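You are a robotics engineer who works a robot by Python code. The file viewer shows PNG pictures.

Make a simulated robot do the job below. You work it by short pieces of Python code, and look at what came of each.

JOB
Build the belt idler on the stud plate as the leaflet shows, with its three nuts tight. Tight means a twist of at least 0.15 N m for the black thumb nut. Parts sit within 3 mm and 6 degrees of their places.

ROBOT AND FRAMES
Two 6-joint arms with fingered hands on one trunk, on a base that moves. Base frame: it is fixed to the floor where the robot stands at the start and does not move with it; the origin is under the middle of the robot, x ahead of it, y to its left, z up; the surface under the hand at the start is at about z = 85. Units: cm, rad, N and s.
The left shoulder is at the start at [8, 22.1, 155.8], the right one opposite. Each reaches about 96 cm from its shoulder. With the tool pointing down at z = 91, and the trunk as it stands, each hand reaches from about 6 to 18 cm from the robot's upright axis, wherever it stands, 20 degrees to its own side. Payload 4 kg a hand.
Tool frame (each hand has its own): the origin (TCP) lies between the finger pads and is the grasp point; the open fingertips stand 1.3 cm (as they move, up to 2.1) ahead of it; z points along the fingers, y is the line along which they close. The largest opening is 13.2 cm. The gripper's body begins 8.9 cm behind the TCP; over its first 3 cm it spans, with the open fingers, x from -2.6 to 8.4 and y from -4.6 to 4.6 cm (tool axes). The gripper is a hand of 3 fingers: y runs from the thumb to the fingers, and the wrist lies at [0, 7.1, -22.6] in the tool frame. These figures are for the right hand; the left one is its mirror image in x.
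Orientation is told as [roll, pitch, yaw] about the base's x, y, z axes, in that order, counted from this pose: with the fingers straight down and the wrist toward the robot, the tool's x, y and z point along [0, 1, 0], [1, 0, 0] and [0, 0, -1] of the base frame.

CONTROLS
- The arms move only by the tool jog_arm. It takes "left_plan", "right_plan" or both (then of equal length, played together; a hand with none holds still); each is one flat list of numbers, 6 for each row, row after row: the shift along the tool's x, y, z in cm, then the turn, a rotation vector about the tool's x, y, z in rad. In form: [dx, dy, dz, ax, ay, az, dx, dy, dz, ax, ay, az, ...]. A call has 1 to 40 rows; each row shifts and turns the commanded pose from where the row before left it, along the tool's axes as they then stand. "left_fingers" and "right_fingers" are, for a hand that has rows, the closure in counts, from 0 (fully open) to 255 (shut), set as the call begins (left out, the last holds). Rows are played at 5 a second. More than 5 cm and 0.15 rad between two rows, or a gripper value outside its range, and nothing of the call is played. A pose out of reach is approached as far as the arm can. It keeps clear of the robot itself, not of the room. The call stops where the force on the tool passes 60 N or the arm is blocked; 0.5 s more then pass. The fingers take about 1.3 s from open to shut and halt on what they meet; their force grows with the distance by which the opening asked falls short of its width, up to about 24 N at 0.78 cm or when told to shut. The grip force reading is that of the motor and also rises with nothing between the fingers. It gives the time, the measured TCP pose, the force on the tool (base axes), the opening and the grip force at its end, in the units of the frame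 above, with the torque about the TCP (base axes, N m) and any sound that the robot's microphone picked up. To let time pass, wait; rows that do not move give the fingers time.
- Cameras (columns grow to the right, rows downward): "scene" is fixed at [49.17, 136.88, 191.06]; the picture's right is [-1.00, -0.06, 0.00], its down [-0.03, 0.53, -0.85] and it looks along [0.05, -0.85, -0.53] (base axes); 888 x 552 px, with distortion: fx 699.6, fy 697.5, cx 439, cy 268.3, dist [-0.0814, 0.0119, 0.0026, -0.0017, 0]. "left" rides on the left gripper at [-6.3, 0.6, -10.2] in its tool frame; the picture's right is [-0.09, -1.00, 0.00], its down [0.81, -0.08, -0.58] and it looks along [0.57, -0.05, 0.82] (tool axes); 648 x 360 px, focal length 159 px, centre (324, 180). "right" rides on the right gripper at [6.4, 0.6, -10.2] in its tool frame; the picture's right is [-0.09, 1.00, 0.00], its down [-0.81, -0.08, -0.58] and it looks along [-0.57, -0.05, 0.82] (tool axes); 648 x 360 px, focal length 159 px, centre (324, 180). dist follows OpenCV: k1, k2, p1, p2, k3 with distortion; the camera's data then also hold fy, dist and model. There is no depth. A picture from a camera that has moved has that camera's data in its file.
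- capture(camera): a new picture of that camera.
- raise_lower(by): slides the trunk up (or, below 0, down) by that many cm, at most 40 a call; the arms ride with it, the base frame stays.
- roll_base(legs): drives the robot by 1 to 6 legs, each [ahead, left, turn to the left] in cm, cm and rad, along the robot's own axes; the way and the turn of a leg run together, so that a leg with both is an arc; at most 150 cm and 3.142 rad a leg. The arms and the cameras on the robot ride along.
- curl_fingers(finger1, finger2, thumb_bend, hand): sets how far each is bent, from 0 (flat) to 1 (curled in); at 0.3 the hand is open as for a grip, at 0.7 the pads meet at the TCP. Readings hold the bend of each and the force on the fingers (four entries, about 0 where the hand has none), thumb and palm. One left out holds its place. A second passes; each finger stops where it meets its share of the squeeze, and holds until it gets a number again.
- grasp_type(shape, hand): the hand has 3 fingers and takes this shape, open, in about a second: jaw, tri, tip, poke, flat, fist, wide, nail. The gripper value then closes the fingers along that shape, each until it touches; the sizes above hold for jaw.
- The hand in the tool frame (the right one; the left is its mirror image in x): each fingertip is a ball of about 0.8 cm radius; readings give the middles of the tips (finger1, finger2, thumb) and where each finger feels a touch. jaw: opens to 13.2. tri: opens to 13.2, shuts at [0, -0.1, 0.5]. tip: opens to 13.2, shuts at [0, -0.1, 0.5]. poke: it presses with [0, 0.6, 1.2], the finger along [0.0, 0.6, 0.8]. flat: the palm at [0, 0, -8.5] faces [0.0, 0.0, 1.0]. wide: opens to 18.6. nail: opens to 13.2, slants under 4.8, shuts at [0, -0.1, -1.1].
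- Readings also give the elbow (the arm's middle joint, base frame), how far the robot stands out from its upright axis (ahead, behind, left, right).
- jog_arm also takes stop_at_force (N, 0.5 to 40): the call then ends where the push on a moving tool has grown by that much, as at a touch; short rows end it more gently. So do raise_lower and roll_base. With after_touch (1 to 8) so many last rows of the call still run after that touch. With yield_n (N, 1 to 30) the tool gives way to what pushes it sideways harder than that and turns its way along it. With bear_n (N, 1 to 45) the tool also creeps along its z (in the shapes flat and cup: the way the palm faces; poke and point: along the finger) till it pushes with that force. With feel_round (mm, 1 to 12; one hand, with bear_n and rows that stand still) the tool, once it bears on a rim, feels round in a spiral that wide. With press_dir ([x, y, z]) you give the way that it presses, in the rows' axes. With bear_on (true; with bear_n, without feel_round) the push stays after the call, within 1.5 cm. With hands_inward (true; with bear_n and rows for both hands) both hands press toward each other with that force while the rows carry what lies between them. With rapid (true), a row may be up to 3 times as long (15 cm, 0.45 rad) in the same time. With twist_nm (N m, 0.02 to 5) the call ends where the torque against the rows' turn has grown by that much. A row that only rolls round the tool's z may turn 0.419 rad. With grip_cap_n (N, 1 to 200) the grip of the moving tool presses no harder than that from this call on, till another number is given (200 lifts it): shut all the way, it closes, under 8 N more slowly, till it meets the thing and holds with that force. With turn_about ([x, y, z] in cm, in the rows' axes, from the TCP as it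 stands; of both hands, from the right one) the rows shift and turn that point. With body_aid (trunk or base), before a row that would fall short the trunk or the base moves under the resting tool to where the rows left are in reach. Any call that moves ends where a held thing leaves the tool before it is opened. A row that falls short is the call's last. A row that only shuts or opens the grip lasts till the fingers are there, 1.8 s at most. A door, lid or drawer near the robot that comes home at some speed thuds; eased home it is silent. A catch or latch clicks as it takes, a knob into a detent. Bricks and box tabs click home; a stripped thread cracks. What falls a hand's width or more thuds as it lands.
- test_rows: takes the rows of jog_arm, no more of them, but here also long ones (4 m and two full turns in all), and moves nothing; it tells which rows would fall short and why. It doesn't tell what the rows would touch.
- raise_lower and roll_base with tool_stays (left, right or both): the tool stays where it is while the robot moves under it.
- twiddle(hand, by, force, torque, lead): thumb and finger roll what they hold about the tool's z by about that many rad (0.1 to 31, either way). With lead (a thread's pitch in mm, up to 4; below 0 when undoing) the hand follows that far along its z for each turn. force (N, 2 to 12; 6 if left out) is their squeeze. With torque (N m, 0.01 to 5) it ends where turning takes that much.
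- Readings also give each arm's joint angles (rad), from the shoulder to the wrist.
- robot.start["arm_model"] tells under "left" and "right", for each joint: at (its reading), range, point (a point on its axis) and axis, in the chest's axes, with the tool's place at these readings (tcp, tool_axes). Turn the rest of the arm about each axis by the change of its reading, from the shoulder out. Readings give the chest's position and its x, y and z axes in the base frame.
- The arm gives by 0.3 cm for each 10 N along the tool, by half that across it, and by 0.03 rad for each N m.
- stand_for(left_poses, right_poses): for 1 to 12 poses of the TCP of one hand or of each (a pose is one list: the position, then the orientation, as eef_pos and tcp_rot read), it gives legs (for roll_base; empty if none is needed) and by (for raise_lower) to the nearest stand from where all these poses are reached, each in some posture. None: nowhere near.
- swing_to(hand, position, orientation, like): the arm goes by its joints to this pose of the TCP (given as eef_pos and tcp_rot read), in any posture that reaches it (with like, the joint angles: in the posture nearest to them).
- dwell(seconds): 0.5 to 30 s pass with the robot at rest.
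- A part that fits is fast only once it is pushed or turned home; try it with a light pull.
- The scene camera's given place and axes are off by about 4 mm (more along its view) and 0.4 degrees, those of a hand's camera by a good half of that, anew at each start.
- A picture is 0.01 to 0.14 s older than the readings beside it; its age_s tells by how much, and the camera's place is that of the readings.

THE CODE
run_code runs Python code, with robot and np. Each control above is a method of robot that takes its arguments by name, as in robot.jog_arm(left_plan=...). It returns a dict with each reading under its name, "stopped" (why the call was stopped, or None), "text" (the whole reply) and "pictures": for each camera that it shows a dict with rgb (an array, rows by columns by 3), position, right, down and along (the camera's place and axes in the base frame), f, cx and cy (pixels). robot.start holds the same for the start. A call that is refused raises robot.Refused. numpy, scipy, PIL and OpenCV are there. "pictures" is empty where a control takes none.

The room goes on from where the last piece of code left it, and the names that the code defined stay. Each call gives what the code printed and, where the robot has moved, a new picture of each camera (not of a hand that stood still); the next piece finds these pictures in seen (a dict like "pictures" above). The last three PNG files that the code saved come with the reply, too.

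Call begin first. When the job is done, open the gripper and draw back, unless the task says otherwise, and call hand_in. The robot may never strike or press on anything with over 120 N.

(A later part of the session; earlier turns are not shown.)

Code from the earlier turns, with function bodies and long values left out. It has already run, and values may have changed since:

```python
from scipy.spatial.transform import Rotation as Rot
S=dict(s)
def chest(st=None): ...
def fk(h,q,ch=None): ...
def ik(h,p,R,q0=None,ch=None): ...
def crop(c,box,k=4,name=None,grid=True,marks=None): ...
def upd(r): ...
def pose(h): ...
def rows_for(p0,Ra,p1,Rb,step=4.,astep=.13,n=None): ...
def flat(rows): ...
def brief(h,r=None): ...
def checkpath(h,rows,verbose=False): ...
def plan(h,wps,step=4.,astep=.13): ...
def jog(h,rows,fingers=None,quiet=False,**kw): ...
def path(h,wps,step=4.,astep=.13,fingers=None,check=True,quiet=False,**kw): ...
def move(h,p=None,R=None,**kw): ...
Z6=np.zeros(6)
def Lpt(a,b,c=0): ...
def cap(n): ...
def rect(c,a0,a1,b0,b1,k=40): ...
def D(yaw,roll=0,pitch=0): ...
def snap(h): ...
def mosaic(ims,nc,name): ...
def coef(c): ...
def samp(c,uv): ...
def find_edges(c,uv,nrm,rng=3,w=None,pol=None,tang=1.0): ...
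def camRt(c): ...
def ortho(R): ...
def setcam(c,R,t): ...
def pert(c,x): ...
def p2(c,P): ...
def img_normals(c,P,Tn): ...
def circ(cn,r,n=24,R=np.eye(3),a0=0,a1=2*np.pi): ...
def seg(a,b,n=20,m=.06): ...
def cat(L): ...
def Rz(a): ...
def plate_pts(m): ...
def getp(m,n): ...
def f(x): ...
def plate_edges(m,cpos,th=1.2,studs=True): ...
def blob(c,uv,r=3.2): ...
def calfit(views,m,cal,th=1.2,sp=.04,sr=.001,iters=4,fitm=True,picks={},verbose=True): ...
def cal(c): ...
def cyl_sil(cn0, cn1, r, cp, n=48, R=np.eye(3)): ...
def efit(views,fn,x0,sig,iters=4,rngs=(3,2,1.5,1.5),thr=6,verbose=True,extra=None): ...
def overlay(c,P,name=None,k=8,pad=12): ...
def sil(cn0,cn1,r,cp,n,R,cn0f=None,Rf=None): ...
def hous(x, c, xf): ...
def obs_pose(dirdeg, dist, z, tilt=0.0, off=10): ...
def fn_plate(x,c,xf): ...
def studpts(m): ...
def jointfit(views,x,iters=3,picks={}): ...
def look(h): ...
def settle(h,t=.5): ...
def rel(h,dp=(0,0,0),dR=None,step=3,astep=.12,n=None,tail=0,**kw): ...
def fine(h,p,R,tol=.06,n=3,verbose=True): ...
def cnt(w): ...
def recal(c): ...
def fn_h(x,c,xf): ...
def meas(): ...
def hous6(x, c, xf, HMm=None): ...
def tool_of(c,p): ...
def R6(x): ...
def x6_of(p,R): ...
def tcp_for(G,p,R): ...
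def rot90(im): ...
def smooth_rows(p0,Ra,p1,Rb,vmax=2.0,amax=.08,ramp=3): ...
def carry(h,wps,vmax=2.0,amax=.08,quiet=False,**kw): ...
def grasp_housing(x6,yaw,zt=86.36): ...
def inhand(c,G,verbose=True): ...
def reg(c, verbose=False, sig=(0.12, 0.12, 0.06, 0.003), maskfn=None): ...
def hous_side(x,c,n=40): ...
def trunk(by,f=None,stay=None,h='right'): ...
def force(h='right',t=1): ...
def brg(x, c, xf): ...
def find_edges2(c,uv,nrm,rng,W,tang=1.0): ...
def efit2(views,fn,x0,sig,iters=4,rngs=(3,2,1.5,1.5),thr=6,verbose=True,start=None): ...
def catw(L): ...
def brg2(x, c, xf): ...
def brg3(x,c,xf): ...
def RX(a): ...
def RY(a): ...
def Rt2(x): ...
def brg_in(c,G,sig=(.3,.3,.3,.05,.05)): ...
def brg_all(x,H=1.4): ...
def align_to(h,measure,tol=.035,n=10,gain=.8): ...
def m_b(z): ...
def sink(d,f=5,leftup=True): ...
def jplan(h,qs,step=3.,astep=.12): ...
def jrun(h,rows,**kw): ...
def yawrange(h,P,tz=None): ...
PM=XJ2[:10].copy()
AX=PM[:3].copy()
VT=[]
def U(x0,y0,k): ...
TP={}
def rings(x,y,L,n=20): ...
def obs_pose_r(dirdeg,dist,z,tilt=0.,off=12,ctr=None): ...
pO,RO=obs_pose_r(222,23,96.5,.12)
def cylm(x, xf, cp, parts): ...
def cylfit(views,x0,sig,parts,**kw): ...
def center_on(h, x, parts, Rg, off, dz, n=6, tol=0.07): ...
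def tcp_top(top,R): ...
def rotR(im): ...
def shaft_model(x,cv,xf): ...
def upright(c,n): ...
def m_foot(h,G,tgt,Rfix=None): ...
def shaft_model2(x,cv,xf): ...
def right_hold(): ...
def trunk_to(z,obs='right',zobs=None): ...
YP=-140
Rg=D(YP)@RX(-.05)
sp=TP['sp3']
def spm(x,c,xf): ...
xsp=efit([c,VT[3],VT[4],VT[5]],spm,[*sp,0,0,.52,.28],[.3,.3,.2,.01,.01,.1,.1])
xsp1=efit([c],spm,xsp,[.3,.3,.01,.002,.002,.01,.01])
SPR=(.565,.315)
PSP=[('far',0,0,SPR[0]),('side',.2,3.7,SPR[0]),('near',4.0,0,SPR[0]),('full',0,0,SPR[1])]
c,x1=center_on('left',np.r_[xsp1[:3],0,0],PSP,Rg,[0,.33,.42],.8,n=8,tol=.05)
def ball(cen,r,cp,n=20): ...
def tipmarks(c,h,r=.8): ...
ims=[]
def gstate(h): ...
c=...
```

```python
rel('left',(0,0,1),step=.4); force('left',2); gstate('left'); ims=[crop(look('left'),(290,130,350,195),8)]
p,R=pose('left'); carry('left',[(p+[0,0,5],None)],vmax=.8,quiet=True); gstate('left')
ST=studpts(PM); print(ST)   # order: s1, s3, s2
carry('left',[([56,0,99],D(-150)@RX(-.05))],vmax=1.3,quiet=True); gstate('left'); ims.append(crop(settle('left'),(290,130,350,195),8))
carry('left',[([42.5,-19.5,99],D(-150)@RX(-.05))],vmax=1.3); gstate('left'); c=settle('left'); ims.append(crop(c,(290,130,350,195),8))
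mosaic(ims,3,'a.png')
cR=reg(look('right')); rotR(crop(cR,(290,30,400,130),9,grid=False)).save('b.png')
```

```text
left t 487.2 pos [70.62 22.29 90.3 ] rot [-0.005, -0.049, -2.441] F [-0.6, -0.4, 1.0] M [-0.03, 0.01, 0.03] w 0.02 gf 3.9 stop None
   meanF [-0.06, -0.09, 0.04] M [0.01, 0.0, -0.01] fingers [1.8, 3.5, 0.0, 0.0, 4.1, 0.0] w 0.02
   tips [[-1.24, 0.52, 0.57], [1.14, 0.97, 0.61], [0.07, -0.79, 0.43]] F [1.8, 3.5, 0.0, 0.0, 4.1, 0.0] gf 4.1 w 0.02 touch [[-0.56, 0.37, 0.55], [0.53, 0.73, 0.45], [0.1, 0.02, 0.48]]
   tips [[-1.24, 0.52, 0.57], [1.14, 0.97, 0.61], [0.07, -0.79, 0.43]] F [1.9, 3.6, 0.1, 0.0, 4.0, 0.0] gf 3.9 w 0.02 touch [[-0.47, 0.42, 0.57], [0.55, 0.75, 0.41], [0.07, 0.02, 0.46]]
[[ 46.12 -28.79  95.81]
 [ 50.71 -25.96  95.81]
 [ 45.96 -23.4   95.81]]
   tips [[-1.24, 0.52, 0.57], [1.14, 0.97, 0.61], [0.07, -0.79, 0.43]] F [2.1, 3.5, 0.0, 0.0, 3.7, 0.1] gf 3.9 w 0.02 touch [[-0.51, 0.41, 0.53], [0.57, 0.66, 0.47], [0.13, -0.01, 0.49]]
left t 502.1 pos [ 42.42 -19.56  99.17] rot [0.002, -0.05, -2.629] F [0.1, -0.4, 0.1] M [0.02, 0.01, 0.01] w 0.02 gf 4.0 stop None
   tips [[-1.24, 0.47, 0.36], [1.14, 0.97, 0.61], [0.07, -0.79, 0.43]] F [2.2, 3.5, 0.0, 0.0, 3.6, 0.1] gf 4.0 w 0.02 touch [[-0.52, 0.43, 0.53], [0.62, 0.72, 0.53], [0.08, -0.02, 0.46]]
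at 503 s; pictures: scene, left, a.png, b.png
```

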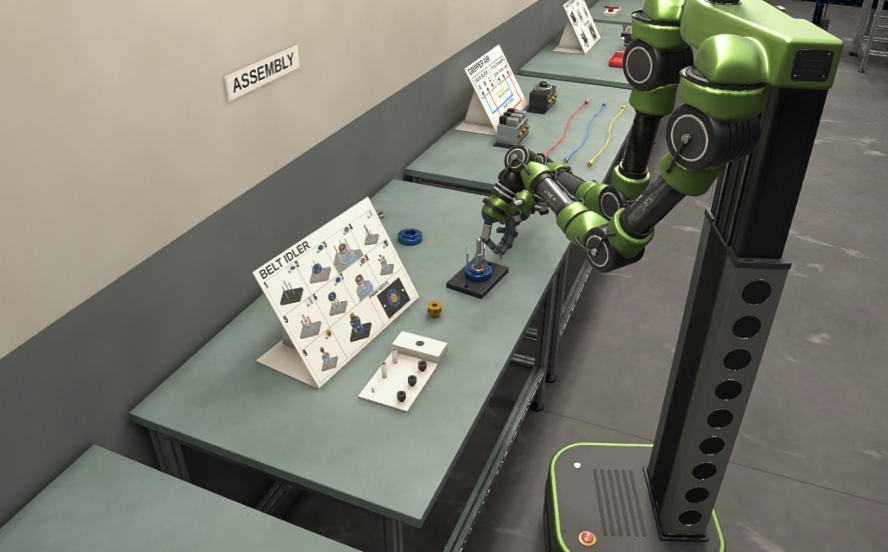

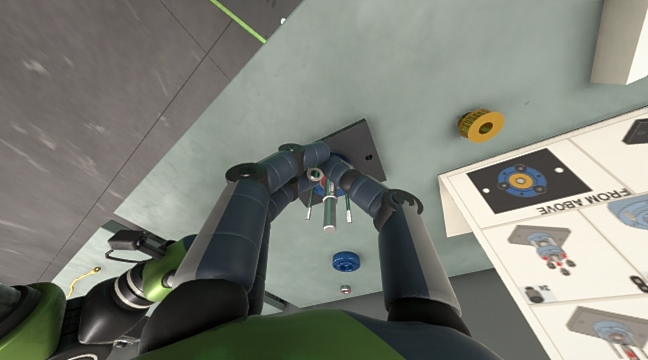

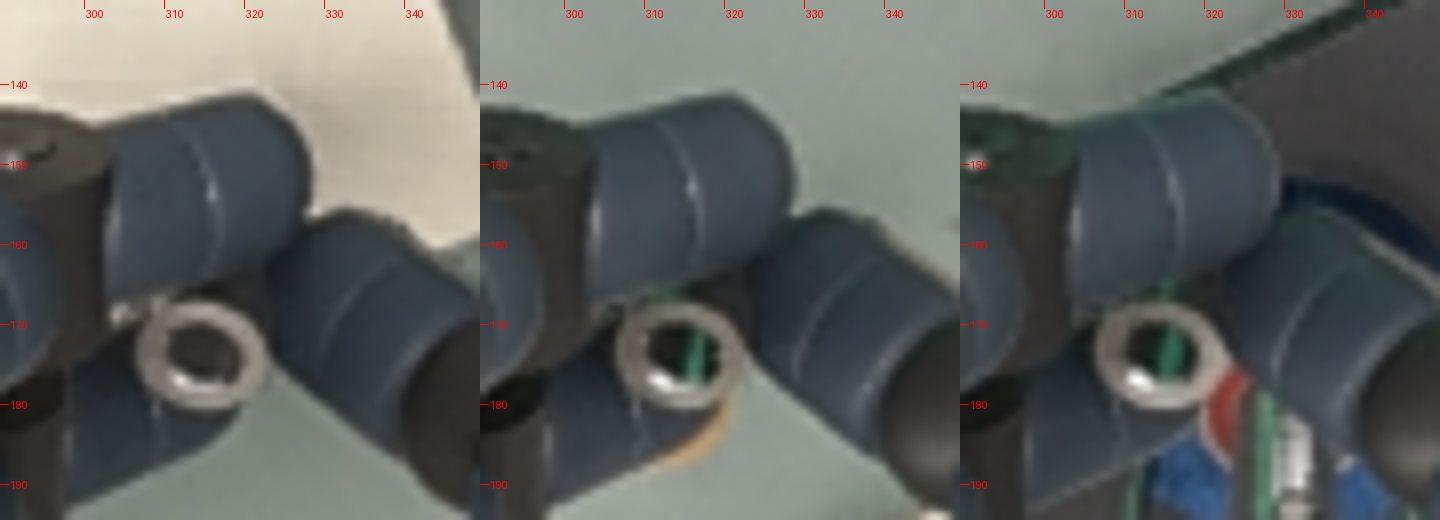

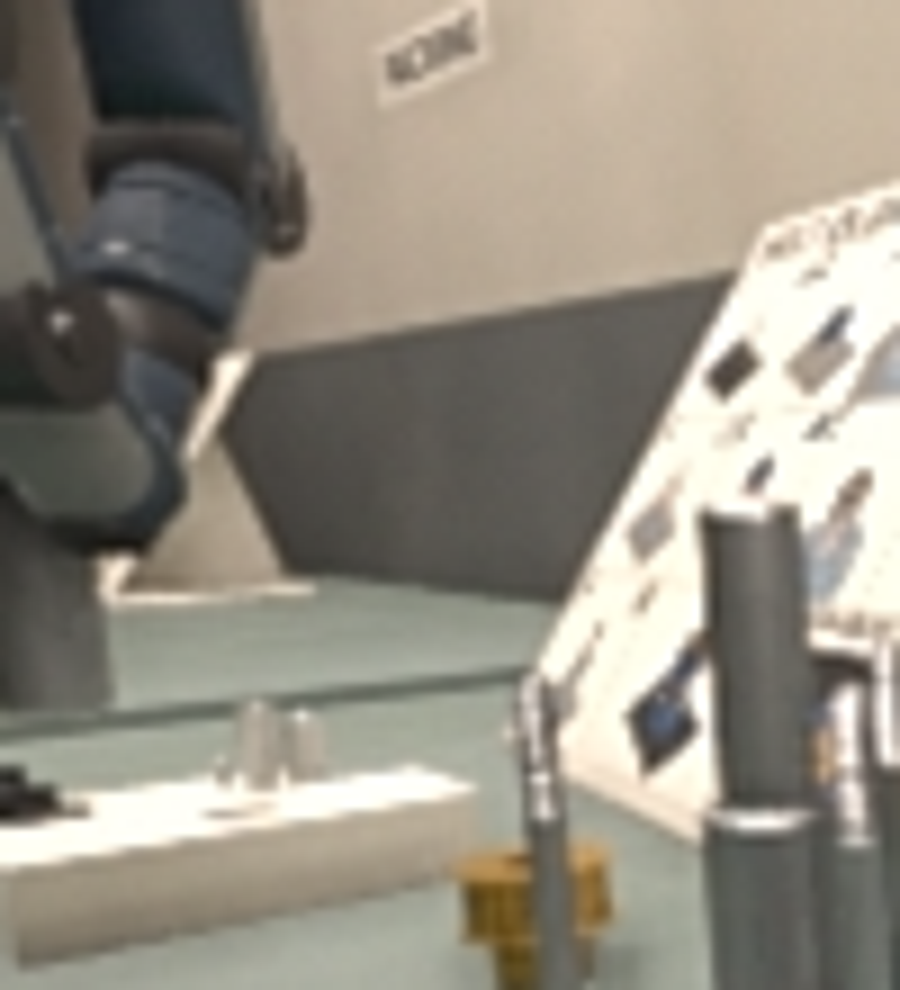

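```python
def totool(cv,cl):
    # camera cv expressed in the tool frame of look cl, flipped so that z is up
    F=np.diag([1,-1,-1.]); R,t=camRt(cv); return setcam(cv,F@cl['tR'].T@R,F@cl['tR'].T@(t-cl['tp']))
FL=np.diag([1,-1,-1.])
def pair(h='left'):
    o='right' if h=='left' else 'left'
    c=reg(settle(h)); co=reg(look(o)); return c,co
def sp_in(x,cv,xf):
    if cv['hand']=='left': return cylm(x,xf,cv['position'],[('full',0,0,SPR[0]),('full',0,0,SPR[1]+.02)])
    return cylm(x,xf,cv['position'],[('side',2.0,3.8,x[5]),('near',4.0,0,x[5])])
def fit_sp(prs,x0=None):
    vs=[totool(prs[-1][0],prs[-1][0])]+[totool(b,a) for a,b in prs]
    x0=np.r_[FL@[.05,.6,-.4],.1,0,.55] if x0 is None else x0
    x=efit(vs,sp_in,x0,[.3,.3,.08,.15,.15,.03],iters=5,rngs=(4,3,2,1.5))
    n=Rt2(x)[:,2]; G=(FL@(x[:3]-4*n),FL@n); print('foot in tool',np.round(G[0],3),np.round(G[1],3).tolist())
    ims=[overlay(vs[0],sp_in(x,vs[0],x)[0],k=12,pad=8)]+[rotR(overlay(v,sp_in(x,v,x)[0],k=12,pad=9)) for v in vs[1:]]
    mosaic(ims,4,'a.png')
    return x,G
PRS=[]
for yaw in (-135,-170,-205):
    carry('left',[([43.8,-20.8,99.5],D(yaw)@RX(-.05))],vmax=1,amax=.06,quiet=True); PRS.append(pair()); print(PRS[-1][0]['regd'],PRS[-1][0]['ok'].sum())
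xq,GP=fit_sp(PRS)
```

```text
[-0.03  0.07 -0.02  0.  ] 78
[-0.01  0.1  -0.05 -0.  ] 62
[ 0.09  0.14 -0.02  0.  ] 80
fit [0.042, -0.644, 0.533, 0.086, 0.011, 0.56] 
 sd [0.009, 0.007, 0.007, 0.003, 0.004, 0.005] n 122 / 126 cost 32.7
foot in tool [-0.    0.3   3.45] [0.011, 0.086, -0.996]
at 513 s; pictures: scene, left, a.png
```

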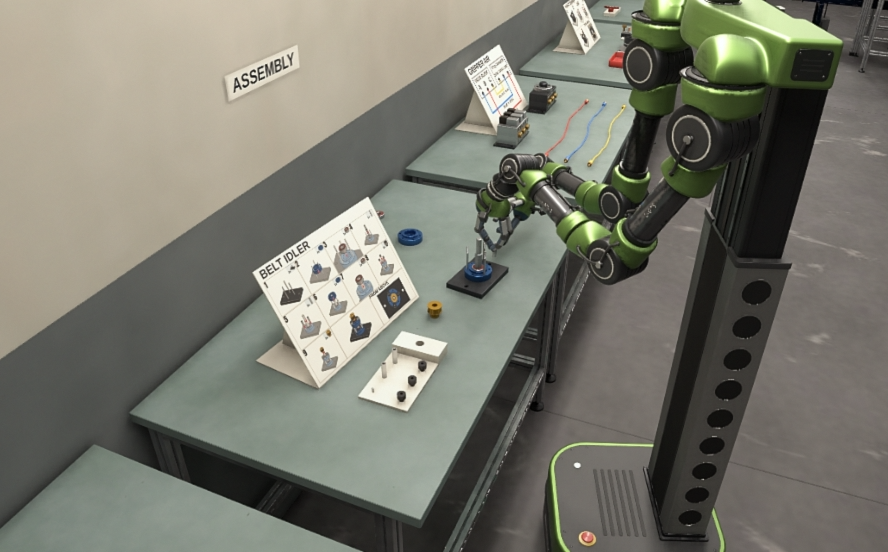

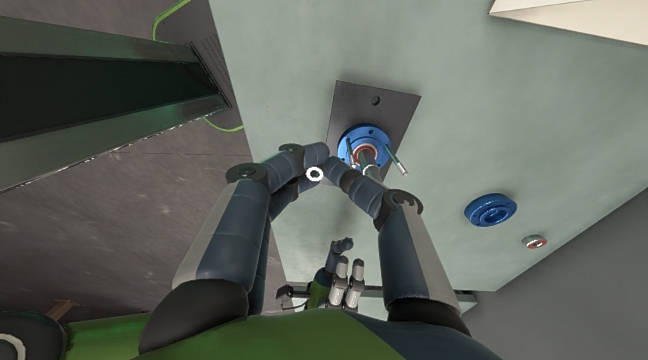

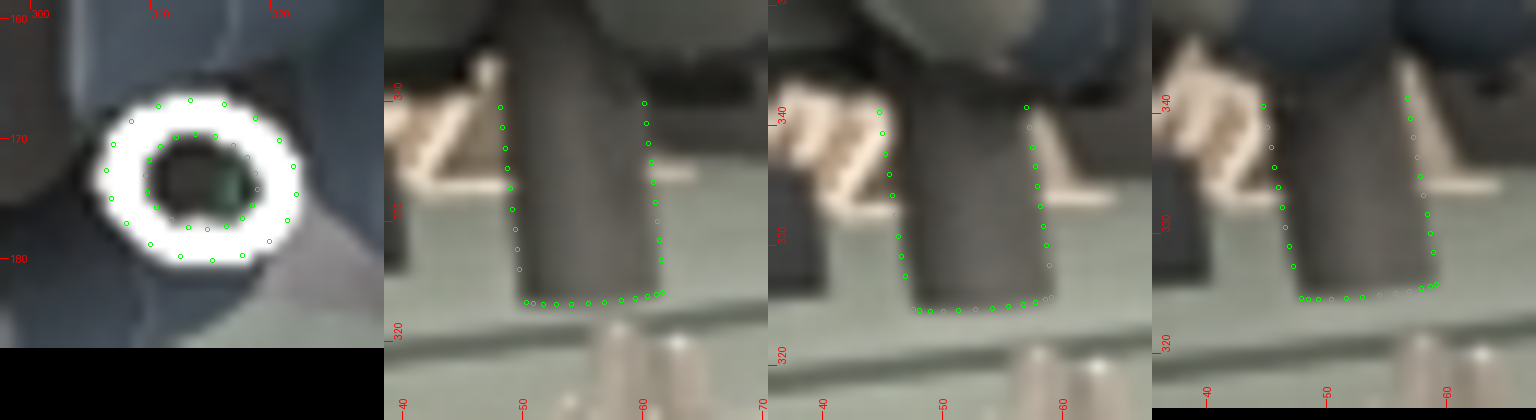

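```python
def R_upright(G,yaw):
    R=D(yaw); n=R@G[1]; return Rot.from_rotvec(np.cross(n,[0,0,1])/np.linalg.norm(np.cross(n,[0,0,1]))*np.arccos(n[2])).as_matrix()@R
trunk_to(153.5); gstate('left')
Rp=R_upright(GP,-175); tg=ST[2]+[0,0,.35]
p=tg-Rp@GP[0]
carry('left',[([43.8,-20.8,101],Rp),(p+[0,0,1],Rp)],vmax=1,amax=.06,quiet=True)
c=align_to('left',m_foot('left',GP,tg,Rp),n=12)
def check_over(c,G,tg,L=4,name='a.png',fn=None,r=.55):
    cR=reg(look('right')); foot=c['tp']+c['tR']@G[0]; n=c['tR']@G[1]
    x=np.r_[foot+n*L,-n[1],n[0],r]
    P=np.vstack([(fn or sp_in)(x,cR,x)[0],cylm(np.r_[tg[:2],ST[0][2],0,0],np.r_[tg[:2],ST[0][2],0,0],cR['position'],[('side',0.1,1.6,.25)])[0]])
    rotR(overlay(cR,P,k=20,pad=8)).save(name); return cR
cR=check_over(c,GP,tg); gstate('left')
```

```text
left t 514.0 pos [ 44.05 -20.82 104.97] rot [0.0, -0.046, 2.703] F [0.9, -0.6, -0.3] M [0.0, 0.04, -0.03] w 0.02 gf 3.9 stop None
   tips [[-1.24, 0.47, 0.36], [1.18, 0.88, 0.6], [0.07, -0.79, 0.43]] F [2.6, 3.5, 0.0, 0.0, 3.4, 0.1] gf 3.7 w 0.02 touch [[-0.52, 0.41, 0.47], [0.59, 0.66, 0.45], [0.13, 0.03, 0.54]]
  err [ 0.13  0.18 -1.  ] [0.003, -0.003, -0.005]
  err [-0.13 -0.03 -0.04] [0.003, -0.005, -0.004]
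  err [ 0.08  0.03 -0.05] [0.0, 0.0, 0.0]
  err [-0.05  0.02  0.06] [0.0, 0.0, 0.0]
  err [-0.06 -0.03 -0.06] [0.0, 0.0, 0.0]
  err [ 0.03 -0.01 -0.07] [0.0, 0.0, 0.0]
   tips [[-1.24, 0.47, 0.36], [1.18, 0.88, 0.6], [0.07, -0.79, 0.43]] F [2.7, 3.6, 0.2, 0.0, 3.2, 0.0] gf 4.9 w 0.02 touch [[-0.46, 0.33, 0.53], [0.58, 0.79, 0.53], [0.09, 0.05, 0.53]]
at 526 s; pictures: scene, left, a.png
```

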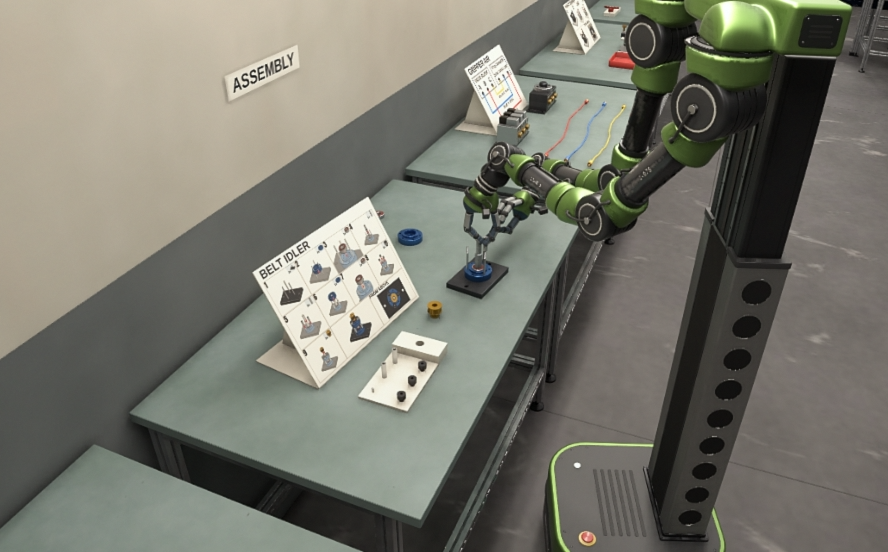

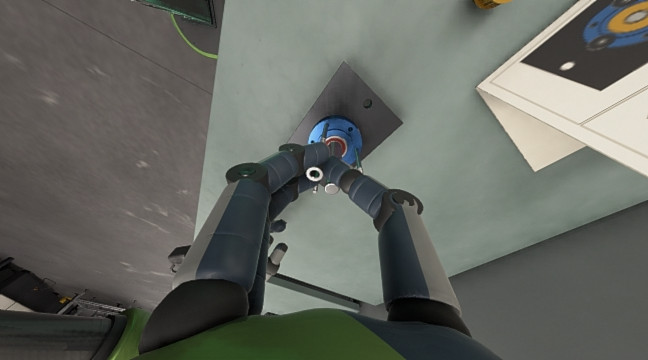

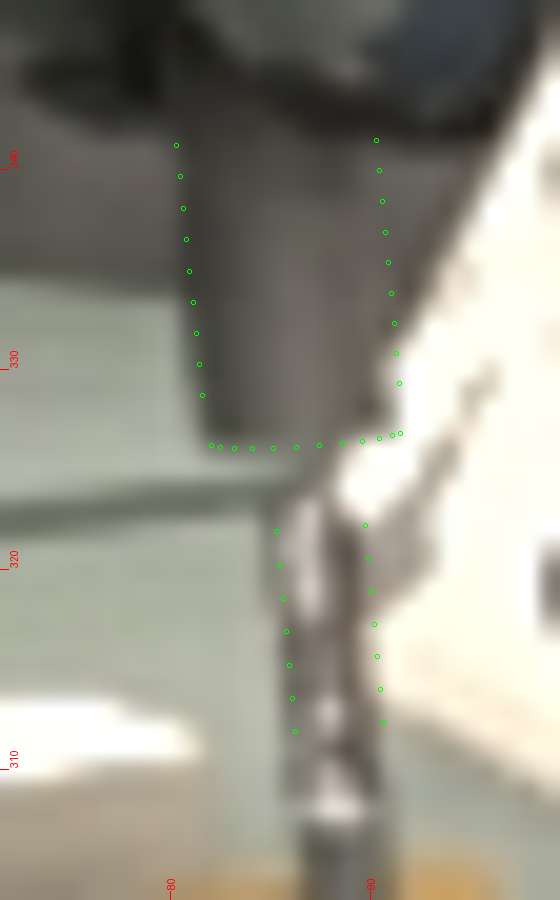

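```python
def down_steps(steps,h='left',fz=1.2,fl=3,t=.8):
    tot=0
    for d in steps:
        r=upd(robot.raise_lower(by=-d,stop_at_force=6)); tot+=d
        r2=upd(robot.dwell(seconds=t)); F=np.array(r2[h+'_mean force']); c=look(h)
        print('  down %.2f z %.2f'%(tot,c['tp'][2]),'F',F,S[h+'_finger forces'],r['stopped'] or '',[l for l in r['text'].split('\n') if 'heard' in l])
        if r['stopped'] or F[2]>fz or np.linalg.norm(F[:2])>fl: return False
    return True
ok=down_steps([.3,.2,.25,.5,.7])
cR=look('right'); rotR(crop(cR,(300,65,370,125),12,grid=False)).save('a.png')
```

```text
down 0.30 z 99.24 F [0.13 0.12 0.03] [2.8, 3.5, 0.1, 0.1, 3.2, 0.0]  []
  down 0.50 z 99.16 F [ 0.09 -0.01  0.05] [2.7, 3.4, 0.1, 0.0, 3.2, 0.1]  []
  down 0.75 z 98.83 F [ 0.13 -0.38 -0.14] [2.6, 3.5, 0.0, 0.0, 3.3, 0.0]  []
  down 1.25 z 98.39 F [0.28 0.08 0.09] [2.6, 3.4, 0.0, 0.0, 3.2, 0.0]  []
  down 1.95 z 97.61 F [0.25 0.06 0.07] [2.7, 3.3, 0.1, 0.0, 3.2, 0.0]  []
at 535 s; pictures: scene, right, left, a.png
```

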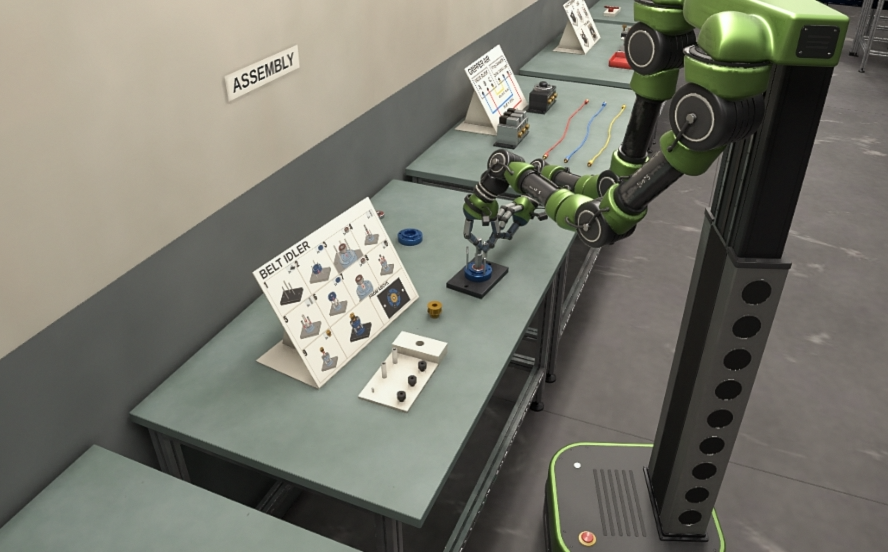

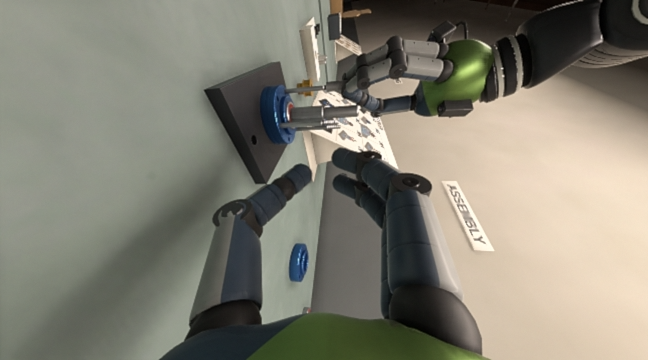

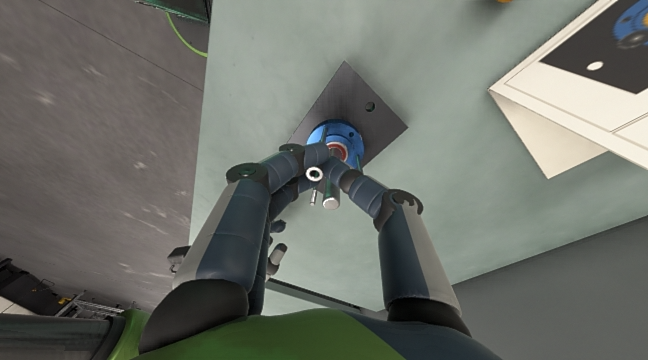

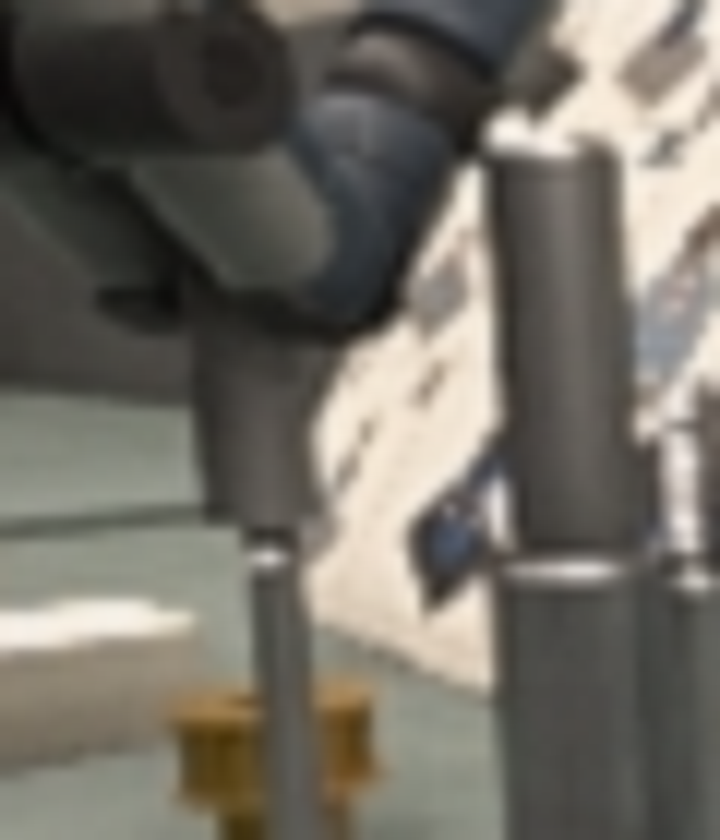

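```python
p,R=pose('right'); carry('right',[(p+[0,0,7.5],None)],vmax=1,quiet=True)
ok=down_steps([1.5,1.5,1.5,.5,.3,.25,.15,.15])
c=reg(look('left')); print('foot',c['tp']+c['tR']@GP[0]-ST[2]*[1,1,0])
cR=look('right'); rotR(crop(cR,(265,60,350,140),11,grid=False)).save('a.png')
```

```text
down 1.50 z 96.19 F [ 0.   -0.19  0.22] [2.7, 3.5, 0.1, 0.0, 3.1, 0.0]  []
  down 3.00 z 94.69 F [1.13 0.19 0.16] [3.1, 2.8, 0.1, 0.1, 2.7, 0.1]  []
  down 4.50 z 92.96 F [ 1.11 -0.19  0.27] [3.0, 2.7, 0.0, 0.0, 3.0, 0.0]  []
  down 5.00 z 92.55 F [1.14 0.16 0.17] [3.0, 2.6, 0.0, 0.0, 2.9, 0.0]  []
  down 5.30 z 92.29 F [ 1.45 -0.02  0.24] [3.1, 2.9, 0.1, 0.0, 2.4, 0.0]  []
  down 5.55 z 92.13 F [2.08 0.28 0.2 ] [3.1, 2.9, 0.1, 0.0, 3.6, 0.0]  []
  down 5.70 z 91.98 F [1.26 0.37 0.48] [3.2, 2.7, 0.0, 0.1, 2.7, 0.0]  []
  down 5.85 z 91.82 F [2.63 0.33 1.93] [3.4, 2.8, 0.1, 0.0, 4.3, 0.0]  []
foot [ 0.01  0.01 88.44]
at 554 s; pictures: scene, right, left, a.png
```

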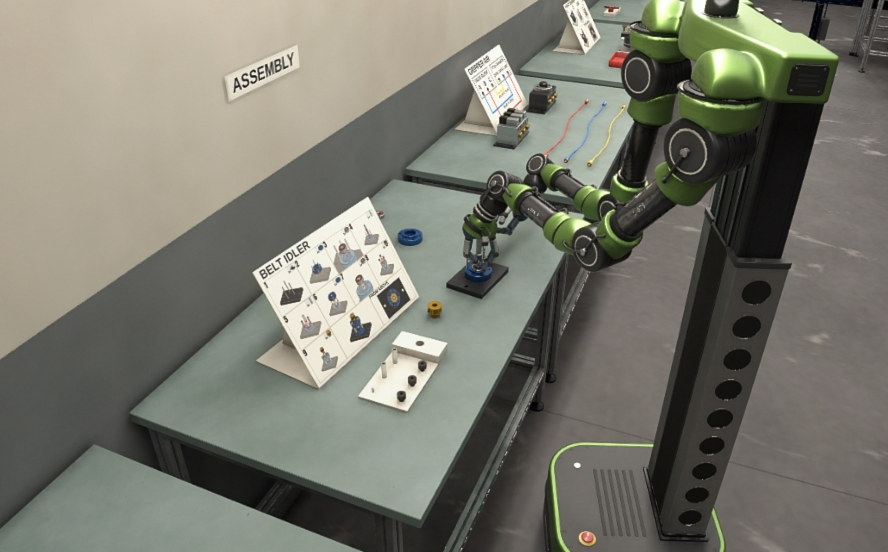

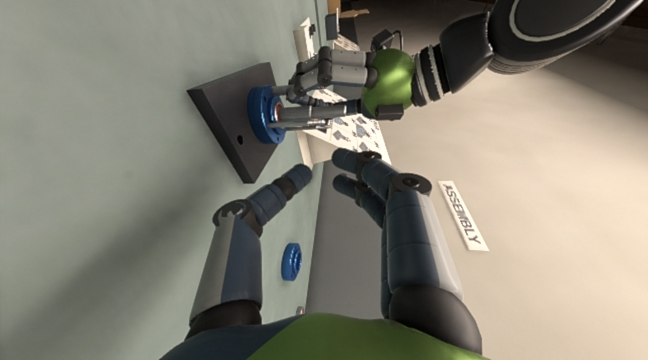

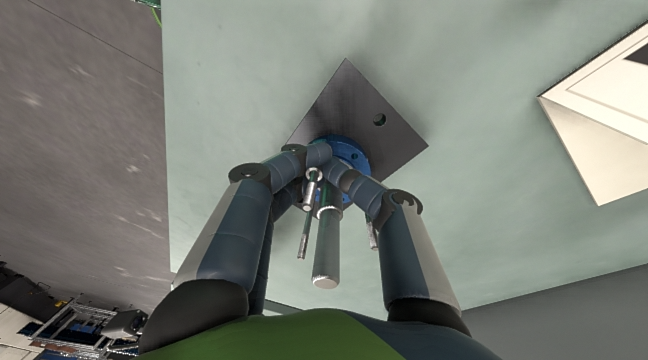

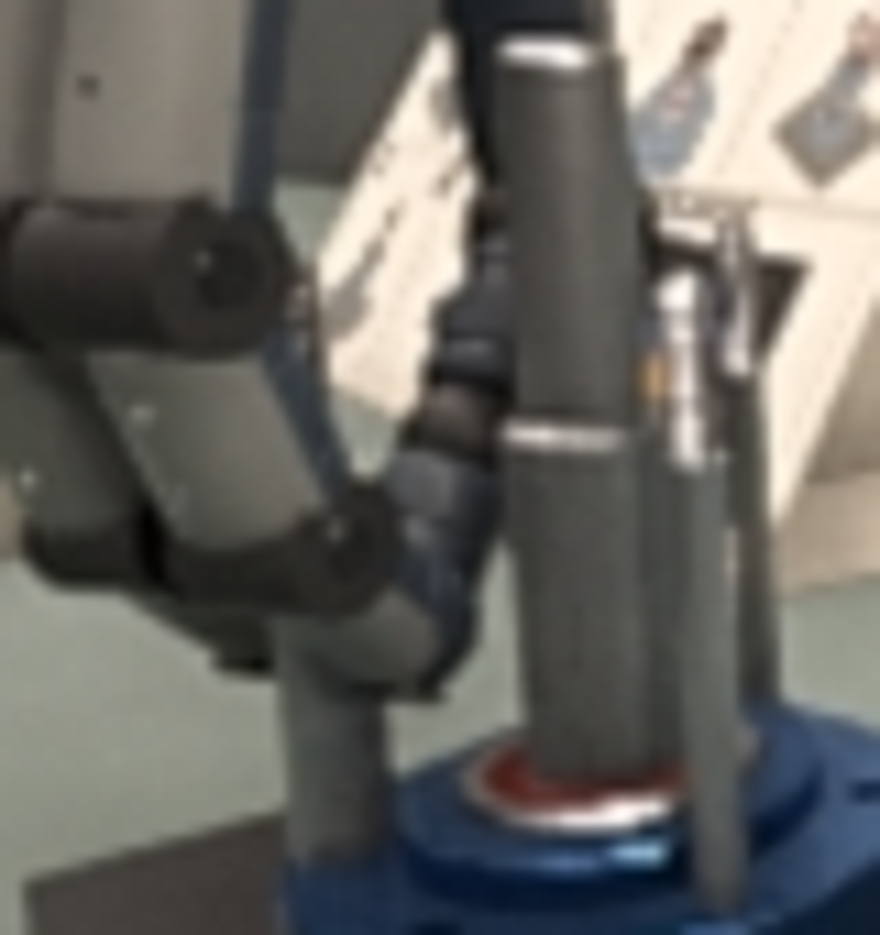

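```python
def release_rise(w=2.2,up=8.3):
    jog('left',[Z6]*3,fingers=cnt(w),quiet=True); force('left')
    r=trunk(up,5,h='left'); assert not r['stopped']
    right_hold()
release_rise()
cR=look('right'); rotR(crop(cR,(255,60,370,140),8,grid=False)).save('b.png')
def pick_spacer(sp,YP=-140,via=None):
    Rg=D(YP)@RX(-.05)
    carry('left',(via or [])+[([sp[0],sp[1],93],Rg)],vmax=3,amax=.12,quiet=True)
    jog('left',[Z6]*2,fingers=cnt(2.8),quiet=True)
    c=settle('left'); x=cylfit([c],[sp[0],sp[1],89.78,0,0],[.3,.3,.01,.002,.002],PSP)
    overlay(c,cylm(x,x,c['position'],PSP)[0],'c.png',k=10,pad=16)
    c,x1=center_on('left',x,PSP,Rg,[0,.45,.42],.8,n=8,tol=.06)
    r=jog('left',[Z6]*2,fingers=255,grip_cap_n=4,quiet=True); upd(robot.dwell(seconds=1)); gstate('left')
    ims=[crop(look('left'),(290,130,350,195),8)]
    for d in (.6,.6,.8):
        r=trunk(d,4,h='left')
    force('left'); gstate('left'); ims.append(crop(look('left'),(290,130,350,195),8)); mosaic(ims,2,'a.png')
carry('left',[([50,-16,105],D(-155))],vmax=3,quiet=True)
trunk_to(148)
pick_spacer(TP['sp2'],via=[([62,12,100],D(-140))])
```

```text
meanF [0.1, 0.01, 0.15] M [0.02, -0.01, -0.04] fingers [0.0, 0.0, 0.1, 0.1, 0.0, 0.0] w 2.13
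left t 562.3 pos [ 46.38 -23.32  99.94] rot [0.013, -0.081, -3.06] F [-0.3, 0.2, 0.5] M [-0.02, 0.0, 0.01] w 2.13 gf 0.0 stop None
left t 570.1 pos [ 50.08 -16.13  99.14] rot [-0.005, -0.006, -2.704] F [-0.9, 0.3, -0.4] M [0.01, 0.02, -0.02] w 2.13 gf 0.1 stop None
fit [68.562, 16.722, 89.782, -0.0, -0.0] 
 sd [0.008, 0.008, 0.01, 0.002, 0.002] n 76 / 78 cost 17.3
  err [ 0.16  0.22 -3.99] [68.567, 16.726, 89.784, -0.0, -0.001]
  err [-0.07 -0.02  0.23] [68.398, 16.731, 89.787, -0.001, -0.001]
  err [-0.    0.06  0.03] [68.561, 16.841, 89.791, -0.001, -0.001]
   tips [[-1.2, 1.11, 0.64], [1.11, 0.59, 0.53], [0.0, -0.57, 0.38]] F [3.7, 1.4, 0.0, 0.1, 3.2, 0.1] gf 3.2 w 0.0 touch [[-0.65, 0.86, 0.62], [0.48, 0.67, 0.31], [0.05, 0.13, 0.58]]
left t 584.5 pos [69.04 17.17 89.91] rot [0.001, -0.049, -2.44] F [-0.3, -0.9, -0.5] M [-0.02, -0.01, 0.0] w 0.0 gf 3.0 stop None
left t 585.6 pos [68.86 17.03 90.48] rot [0.001, -0.049, -2.44] F [-0.6, 0.9, -0.2] M [0.0, 0.02, 0.03] w 0.0 gf 2.7 stop None
left t 586.8 pos [68.99 17.11 91.19] rot [0.0, -0.053, -2.44] F [0.0, -0.6, 1.1] M [0.03, -0.01, 0.04] w 0.0 gf 2.9 stop None
   meanF [-0.28, -0.07, 0.07] M [0.0, 0.01, -0.02] fingers [3.3, 1.6, 0.0, 0.0, 3.0, 0.0] w 0.0
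   tips [[-1.2, 1.11, 0.64], [1.17, 0.58, 0.38], [0.0, -0.57, 0.38]] F [3.3, 1.6, 0.0, 0.0, 3.0, 0.0] gf 3.2 w 0.0 touch [[-0.64, 0.76, 0.46], [0.48, 0.64, 0.39], [-0.02, 0.12, 0.48]]
at 588 s; pictures: scene, right, left, b.png, c.png, a.png
```

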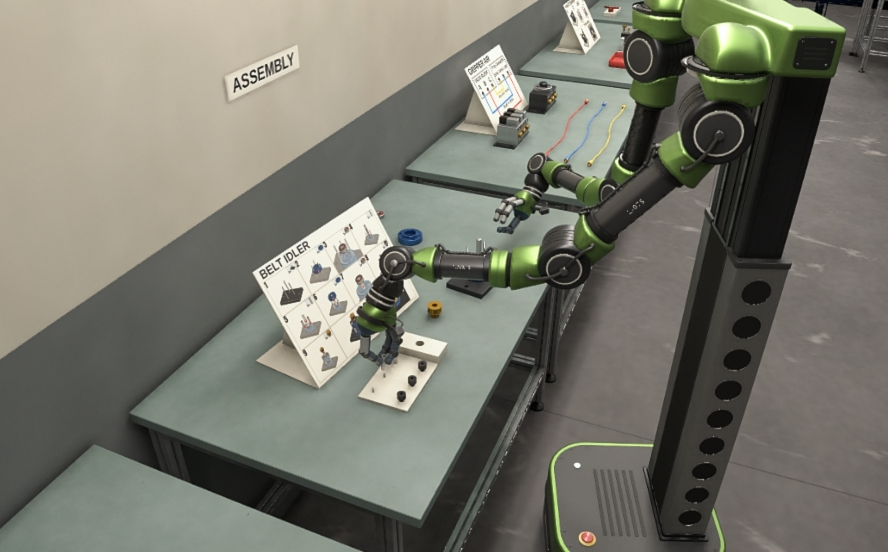

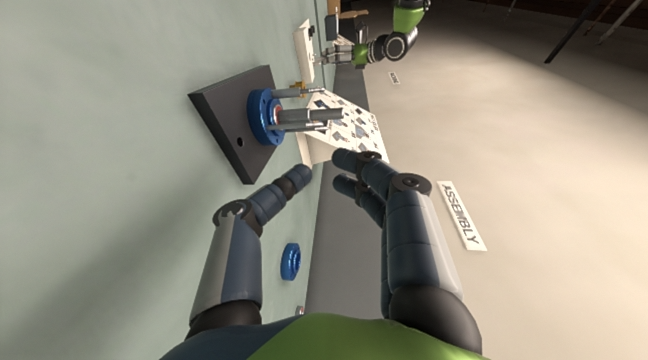

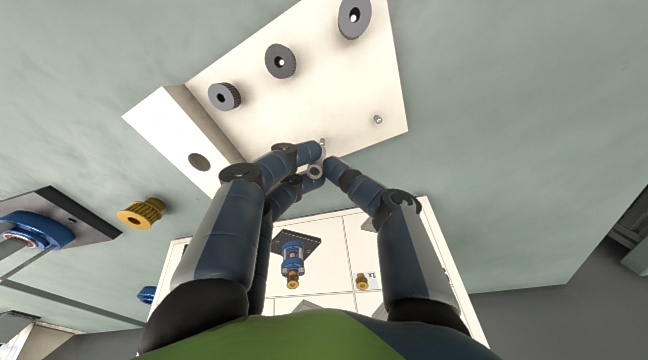

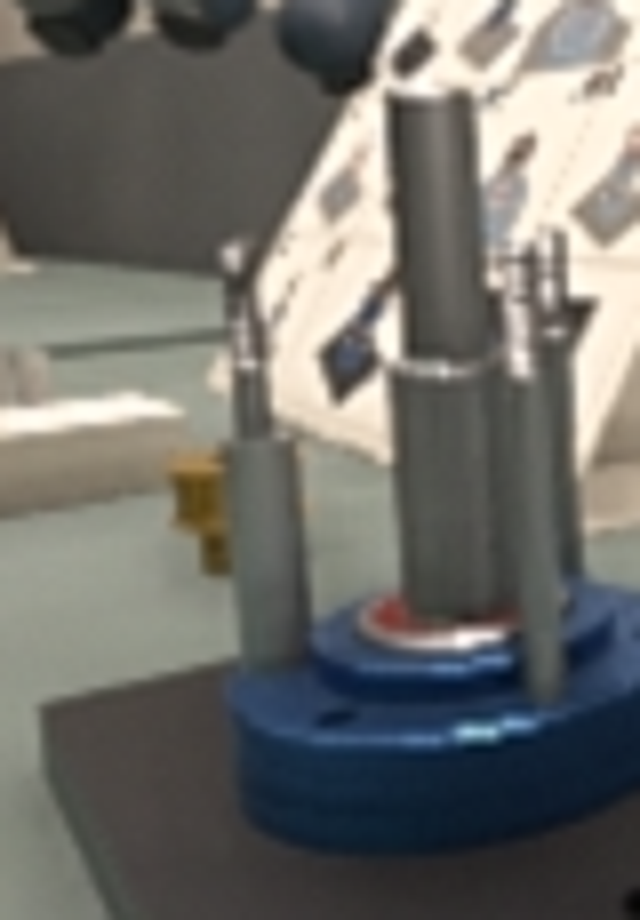

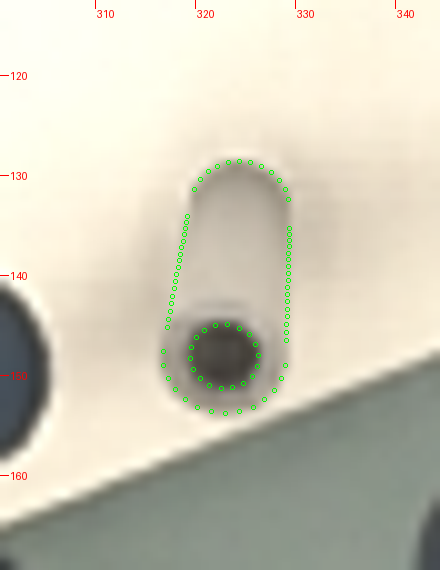

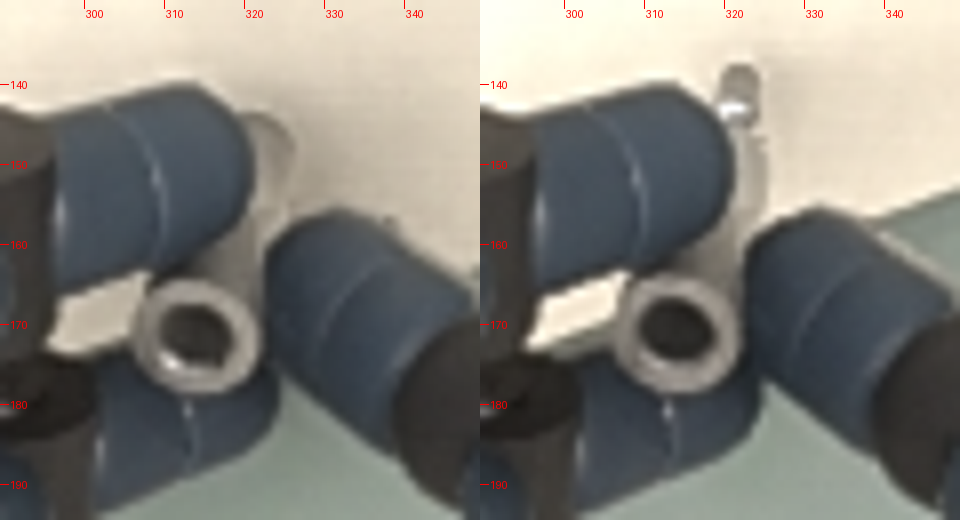

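```python
def bring_spacer(yaws=(-135,-170,-205)):
    p,R=pose('left'); carry('left',[(p+[0,0,4],None)],vmax=.8,quiet=True)
    carry('left',[([56,0,99],D(-145)@RX(-.05)),([43.8,-20.8,99.5],D(yaws[0])@RX(-.05))],vmax=1.3,quiet=True); gstate('left')
    trunk_to(153.5)
    prs=[]
    for yaw in yaws:
        carry('left',[([43.8,-20.8,99.5],D(yaw)@RX(-.05))],vmax=1,amax=.06,quiet=True); prs.append(pair())
    gstate('left')
    return prs
PRS=bring_spacer(); xq,GP=fit_sp(PRS)
Rp=R_upright(GP,-181); out=(ST[0]-AX)*[1,1,0]/3.11; tg=ST[0]+[0,0,.35]+.02*out
p=tg-Rp@GP[0]
carry('left',[([43.8,-20.8,103],Rp),([p[0],p[1],103],Rp),(p+[0,0,1],Rp)],vmax=1,amax=.06,quiet=True)
c=align_to('left',m_foot('left',GP,tg,Rp),n=12)
cR=check_over(c,GP,tg,name='b.png'); gstate('left')
```

```text
tips [[-1.19, 0.94, 0.59], [1.17, 0.58, 0.38], [0.0, -0.57, 0.38]] F [3.0, 1.6, 0.0, 0.0, 2.7, 0.0] gf 2.5 w 0.0 touch [[-0.63, 0.88, 0.54], [0.61, 0.71, 0.35], [-0.05, 0.1, 0.54]]
left t 600.5 pos [ 43.79 -20.99 102.84] rot [0.003, -0.051, -2.359] F [-0.6, 1.1, 0.6] M [0.0, 0.01, 0.01] w 0.0 gf 3.3 stop None
   tips [[-1.22, 0.72, 0.43], [1.14, 0.33, 0.39], [0.01, -0.31, 0.31]] F [2.2, 2.0, 0.0, 0.0, 1.6, 0.1] gf 4.5 w 0.0 touch [[-0.46, 1.02, 0.1], [0.57, 0.82, 0.02], [-0.04, 0.41, 0.32]]
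fit [0.107, -0.677, 0.034, 0.181, 0.043, 0.588] 
 sd [0.015, 0.014, 0.013, 0.008, 0.006, 0.007] n 86 / 126 cost 55.4
foot in tool [-0.07 -0.04  3.9 ] [0.043, 0.18, -0.983]
  err [-0.04 -0.15 -0.94] [0.0, 0.0, 0.0]
  err [ 0.16  0.04 -0.06] [0.0, 0.0, 0.0]
  err [-0.05  0.03  0.04] [0.0, 0.0, 0.0]
  err [-0.04  0.03  0.04] [0.0, 0.0, 0.0]
  err [-0.01 -0.11 -0.04] [0.0, 0.0, 0.0]
  err [-0.05  0.05 -0.05] [0.0, 0.0, 0.0]
  err [-0.01 -0.01  0.07] [0.0, 0.0, 0.0]
   tips [[-1.25, 0.75, 0.55], [1.14, 0.33, 0.39], [0.01, -0.31, 0.31]] F [2.0, 2.1, 0.0, 0.0, 1.5, 0.0] gf 3.9 w 0.0 touch [[-0.52, 1.04, 0.11], [0.6, 0.94, 0.09], [0.05, 0.42, 0.29]]
at 626 s; pictures: scene, left, a.png, b.png
```

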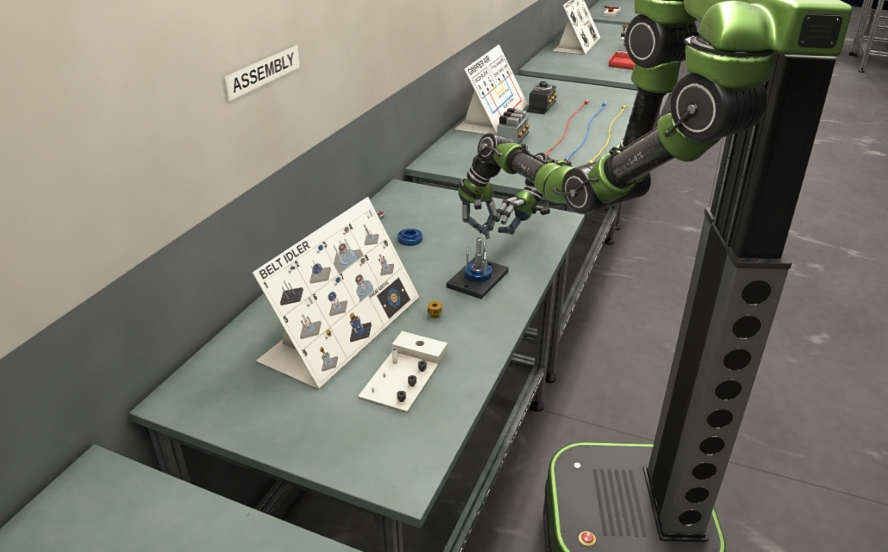

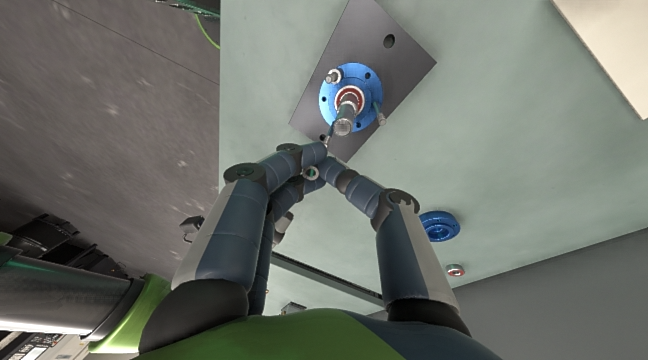

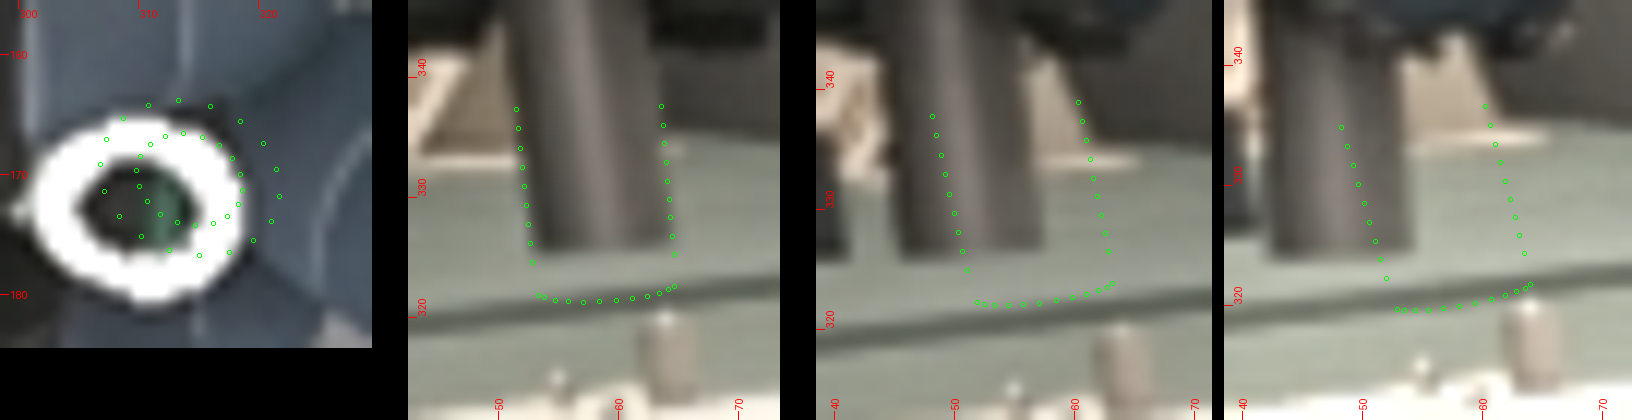

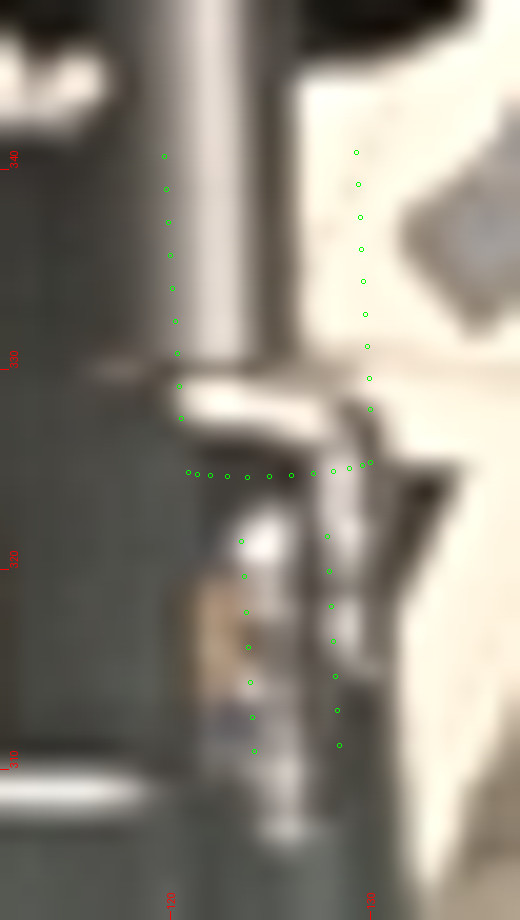

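```python
xq,GP=fit_sp(PRS,np.r_[FL@[.05,.97,-.5],0,0,.55])
c=reg(look('left')); v=totool(c,c)
for cc_ in [p[0] for p in PRS]+[c]:
    v=totool(cc_,cc_); print(efit([v],sp_in,xq,[.3,.3,.001,.001,.001,.001],verbose=False)[:2])
```

```text
fit [0.013, -0.957, 0.557, 0.005, -0.041, 0.559] 
 sd [0.009, 0.007, 0.007, 0.004, 0.004, 0.005] n 122 / 126 cost 31.5
foot in tool [0.18 0.94 3.44] [-0.041, 0.005, -0.999]
[ 0.   -0.91]
[ 0.02 -0.93]
[ 0.01 -0.96]
[ 0.02 -0.92]
at 626 s; pictures: a.png
```

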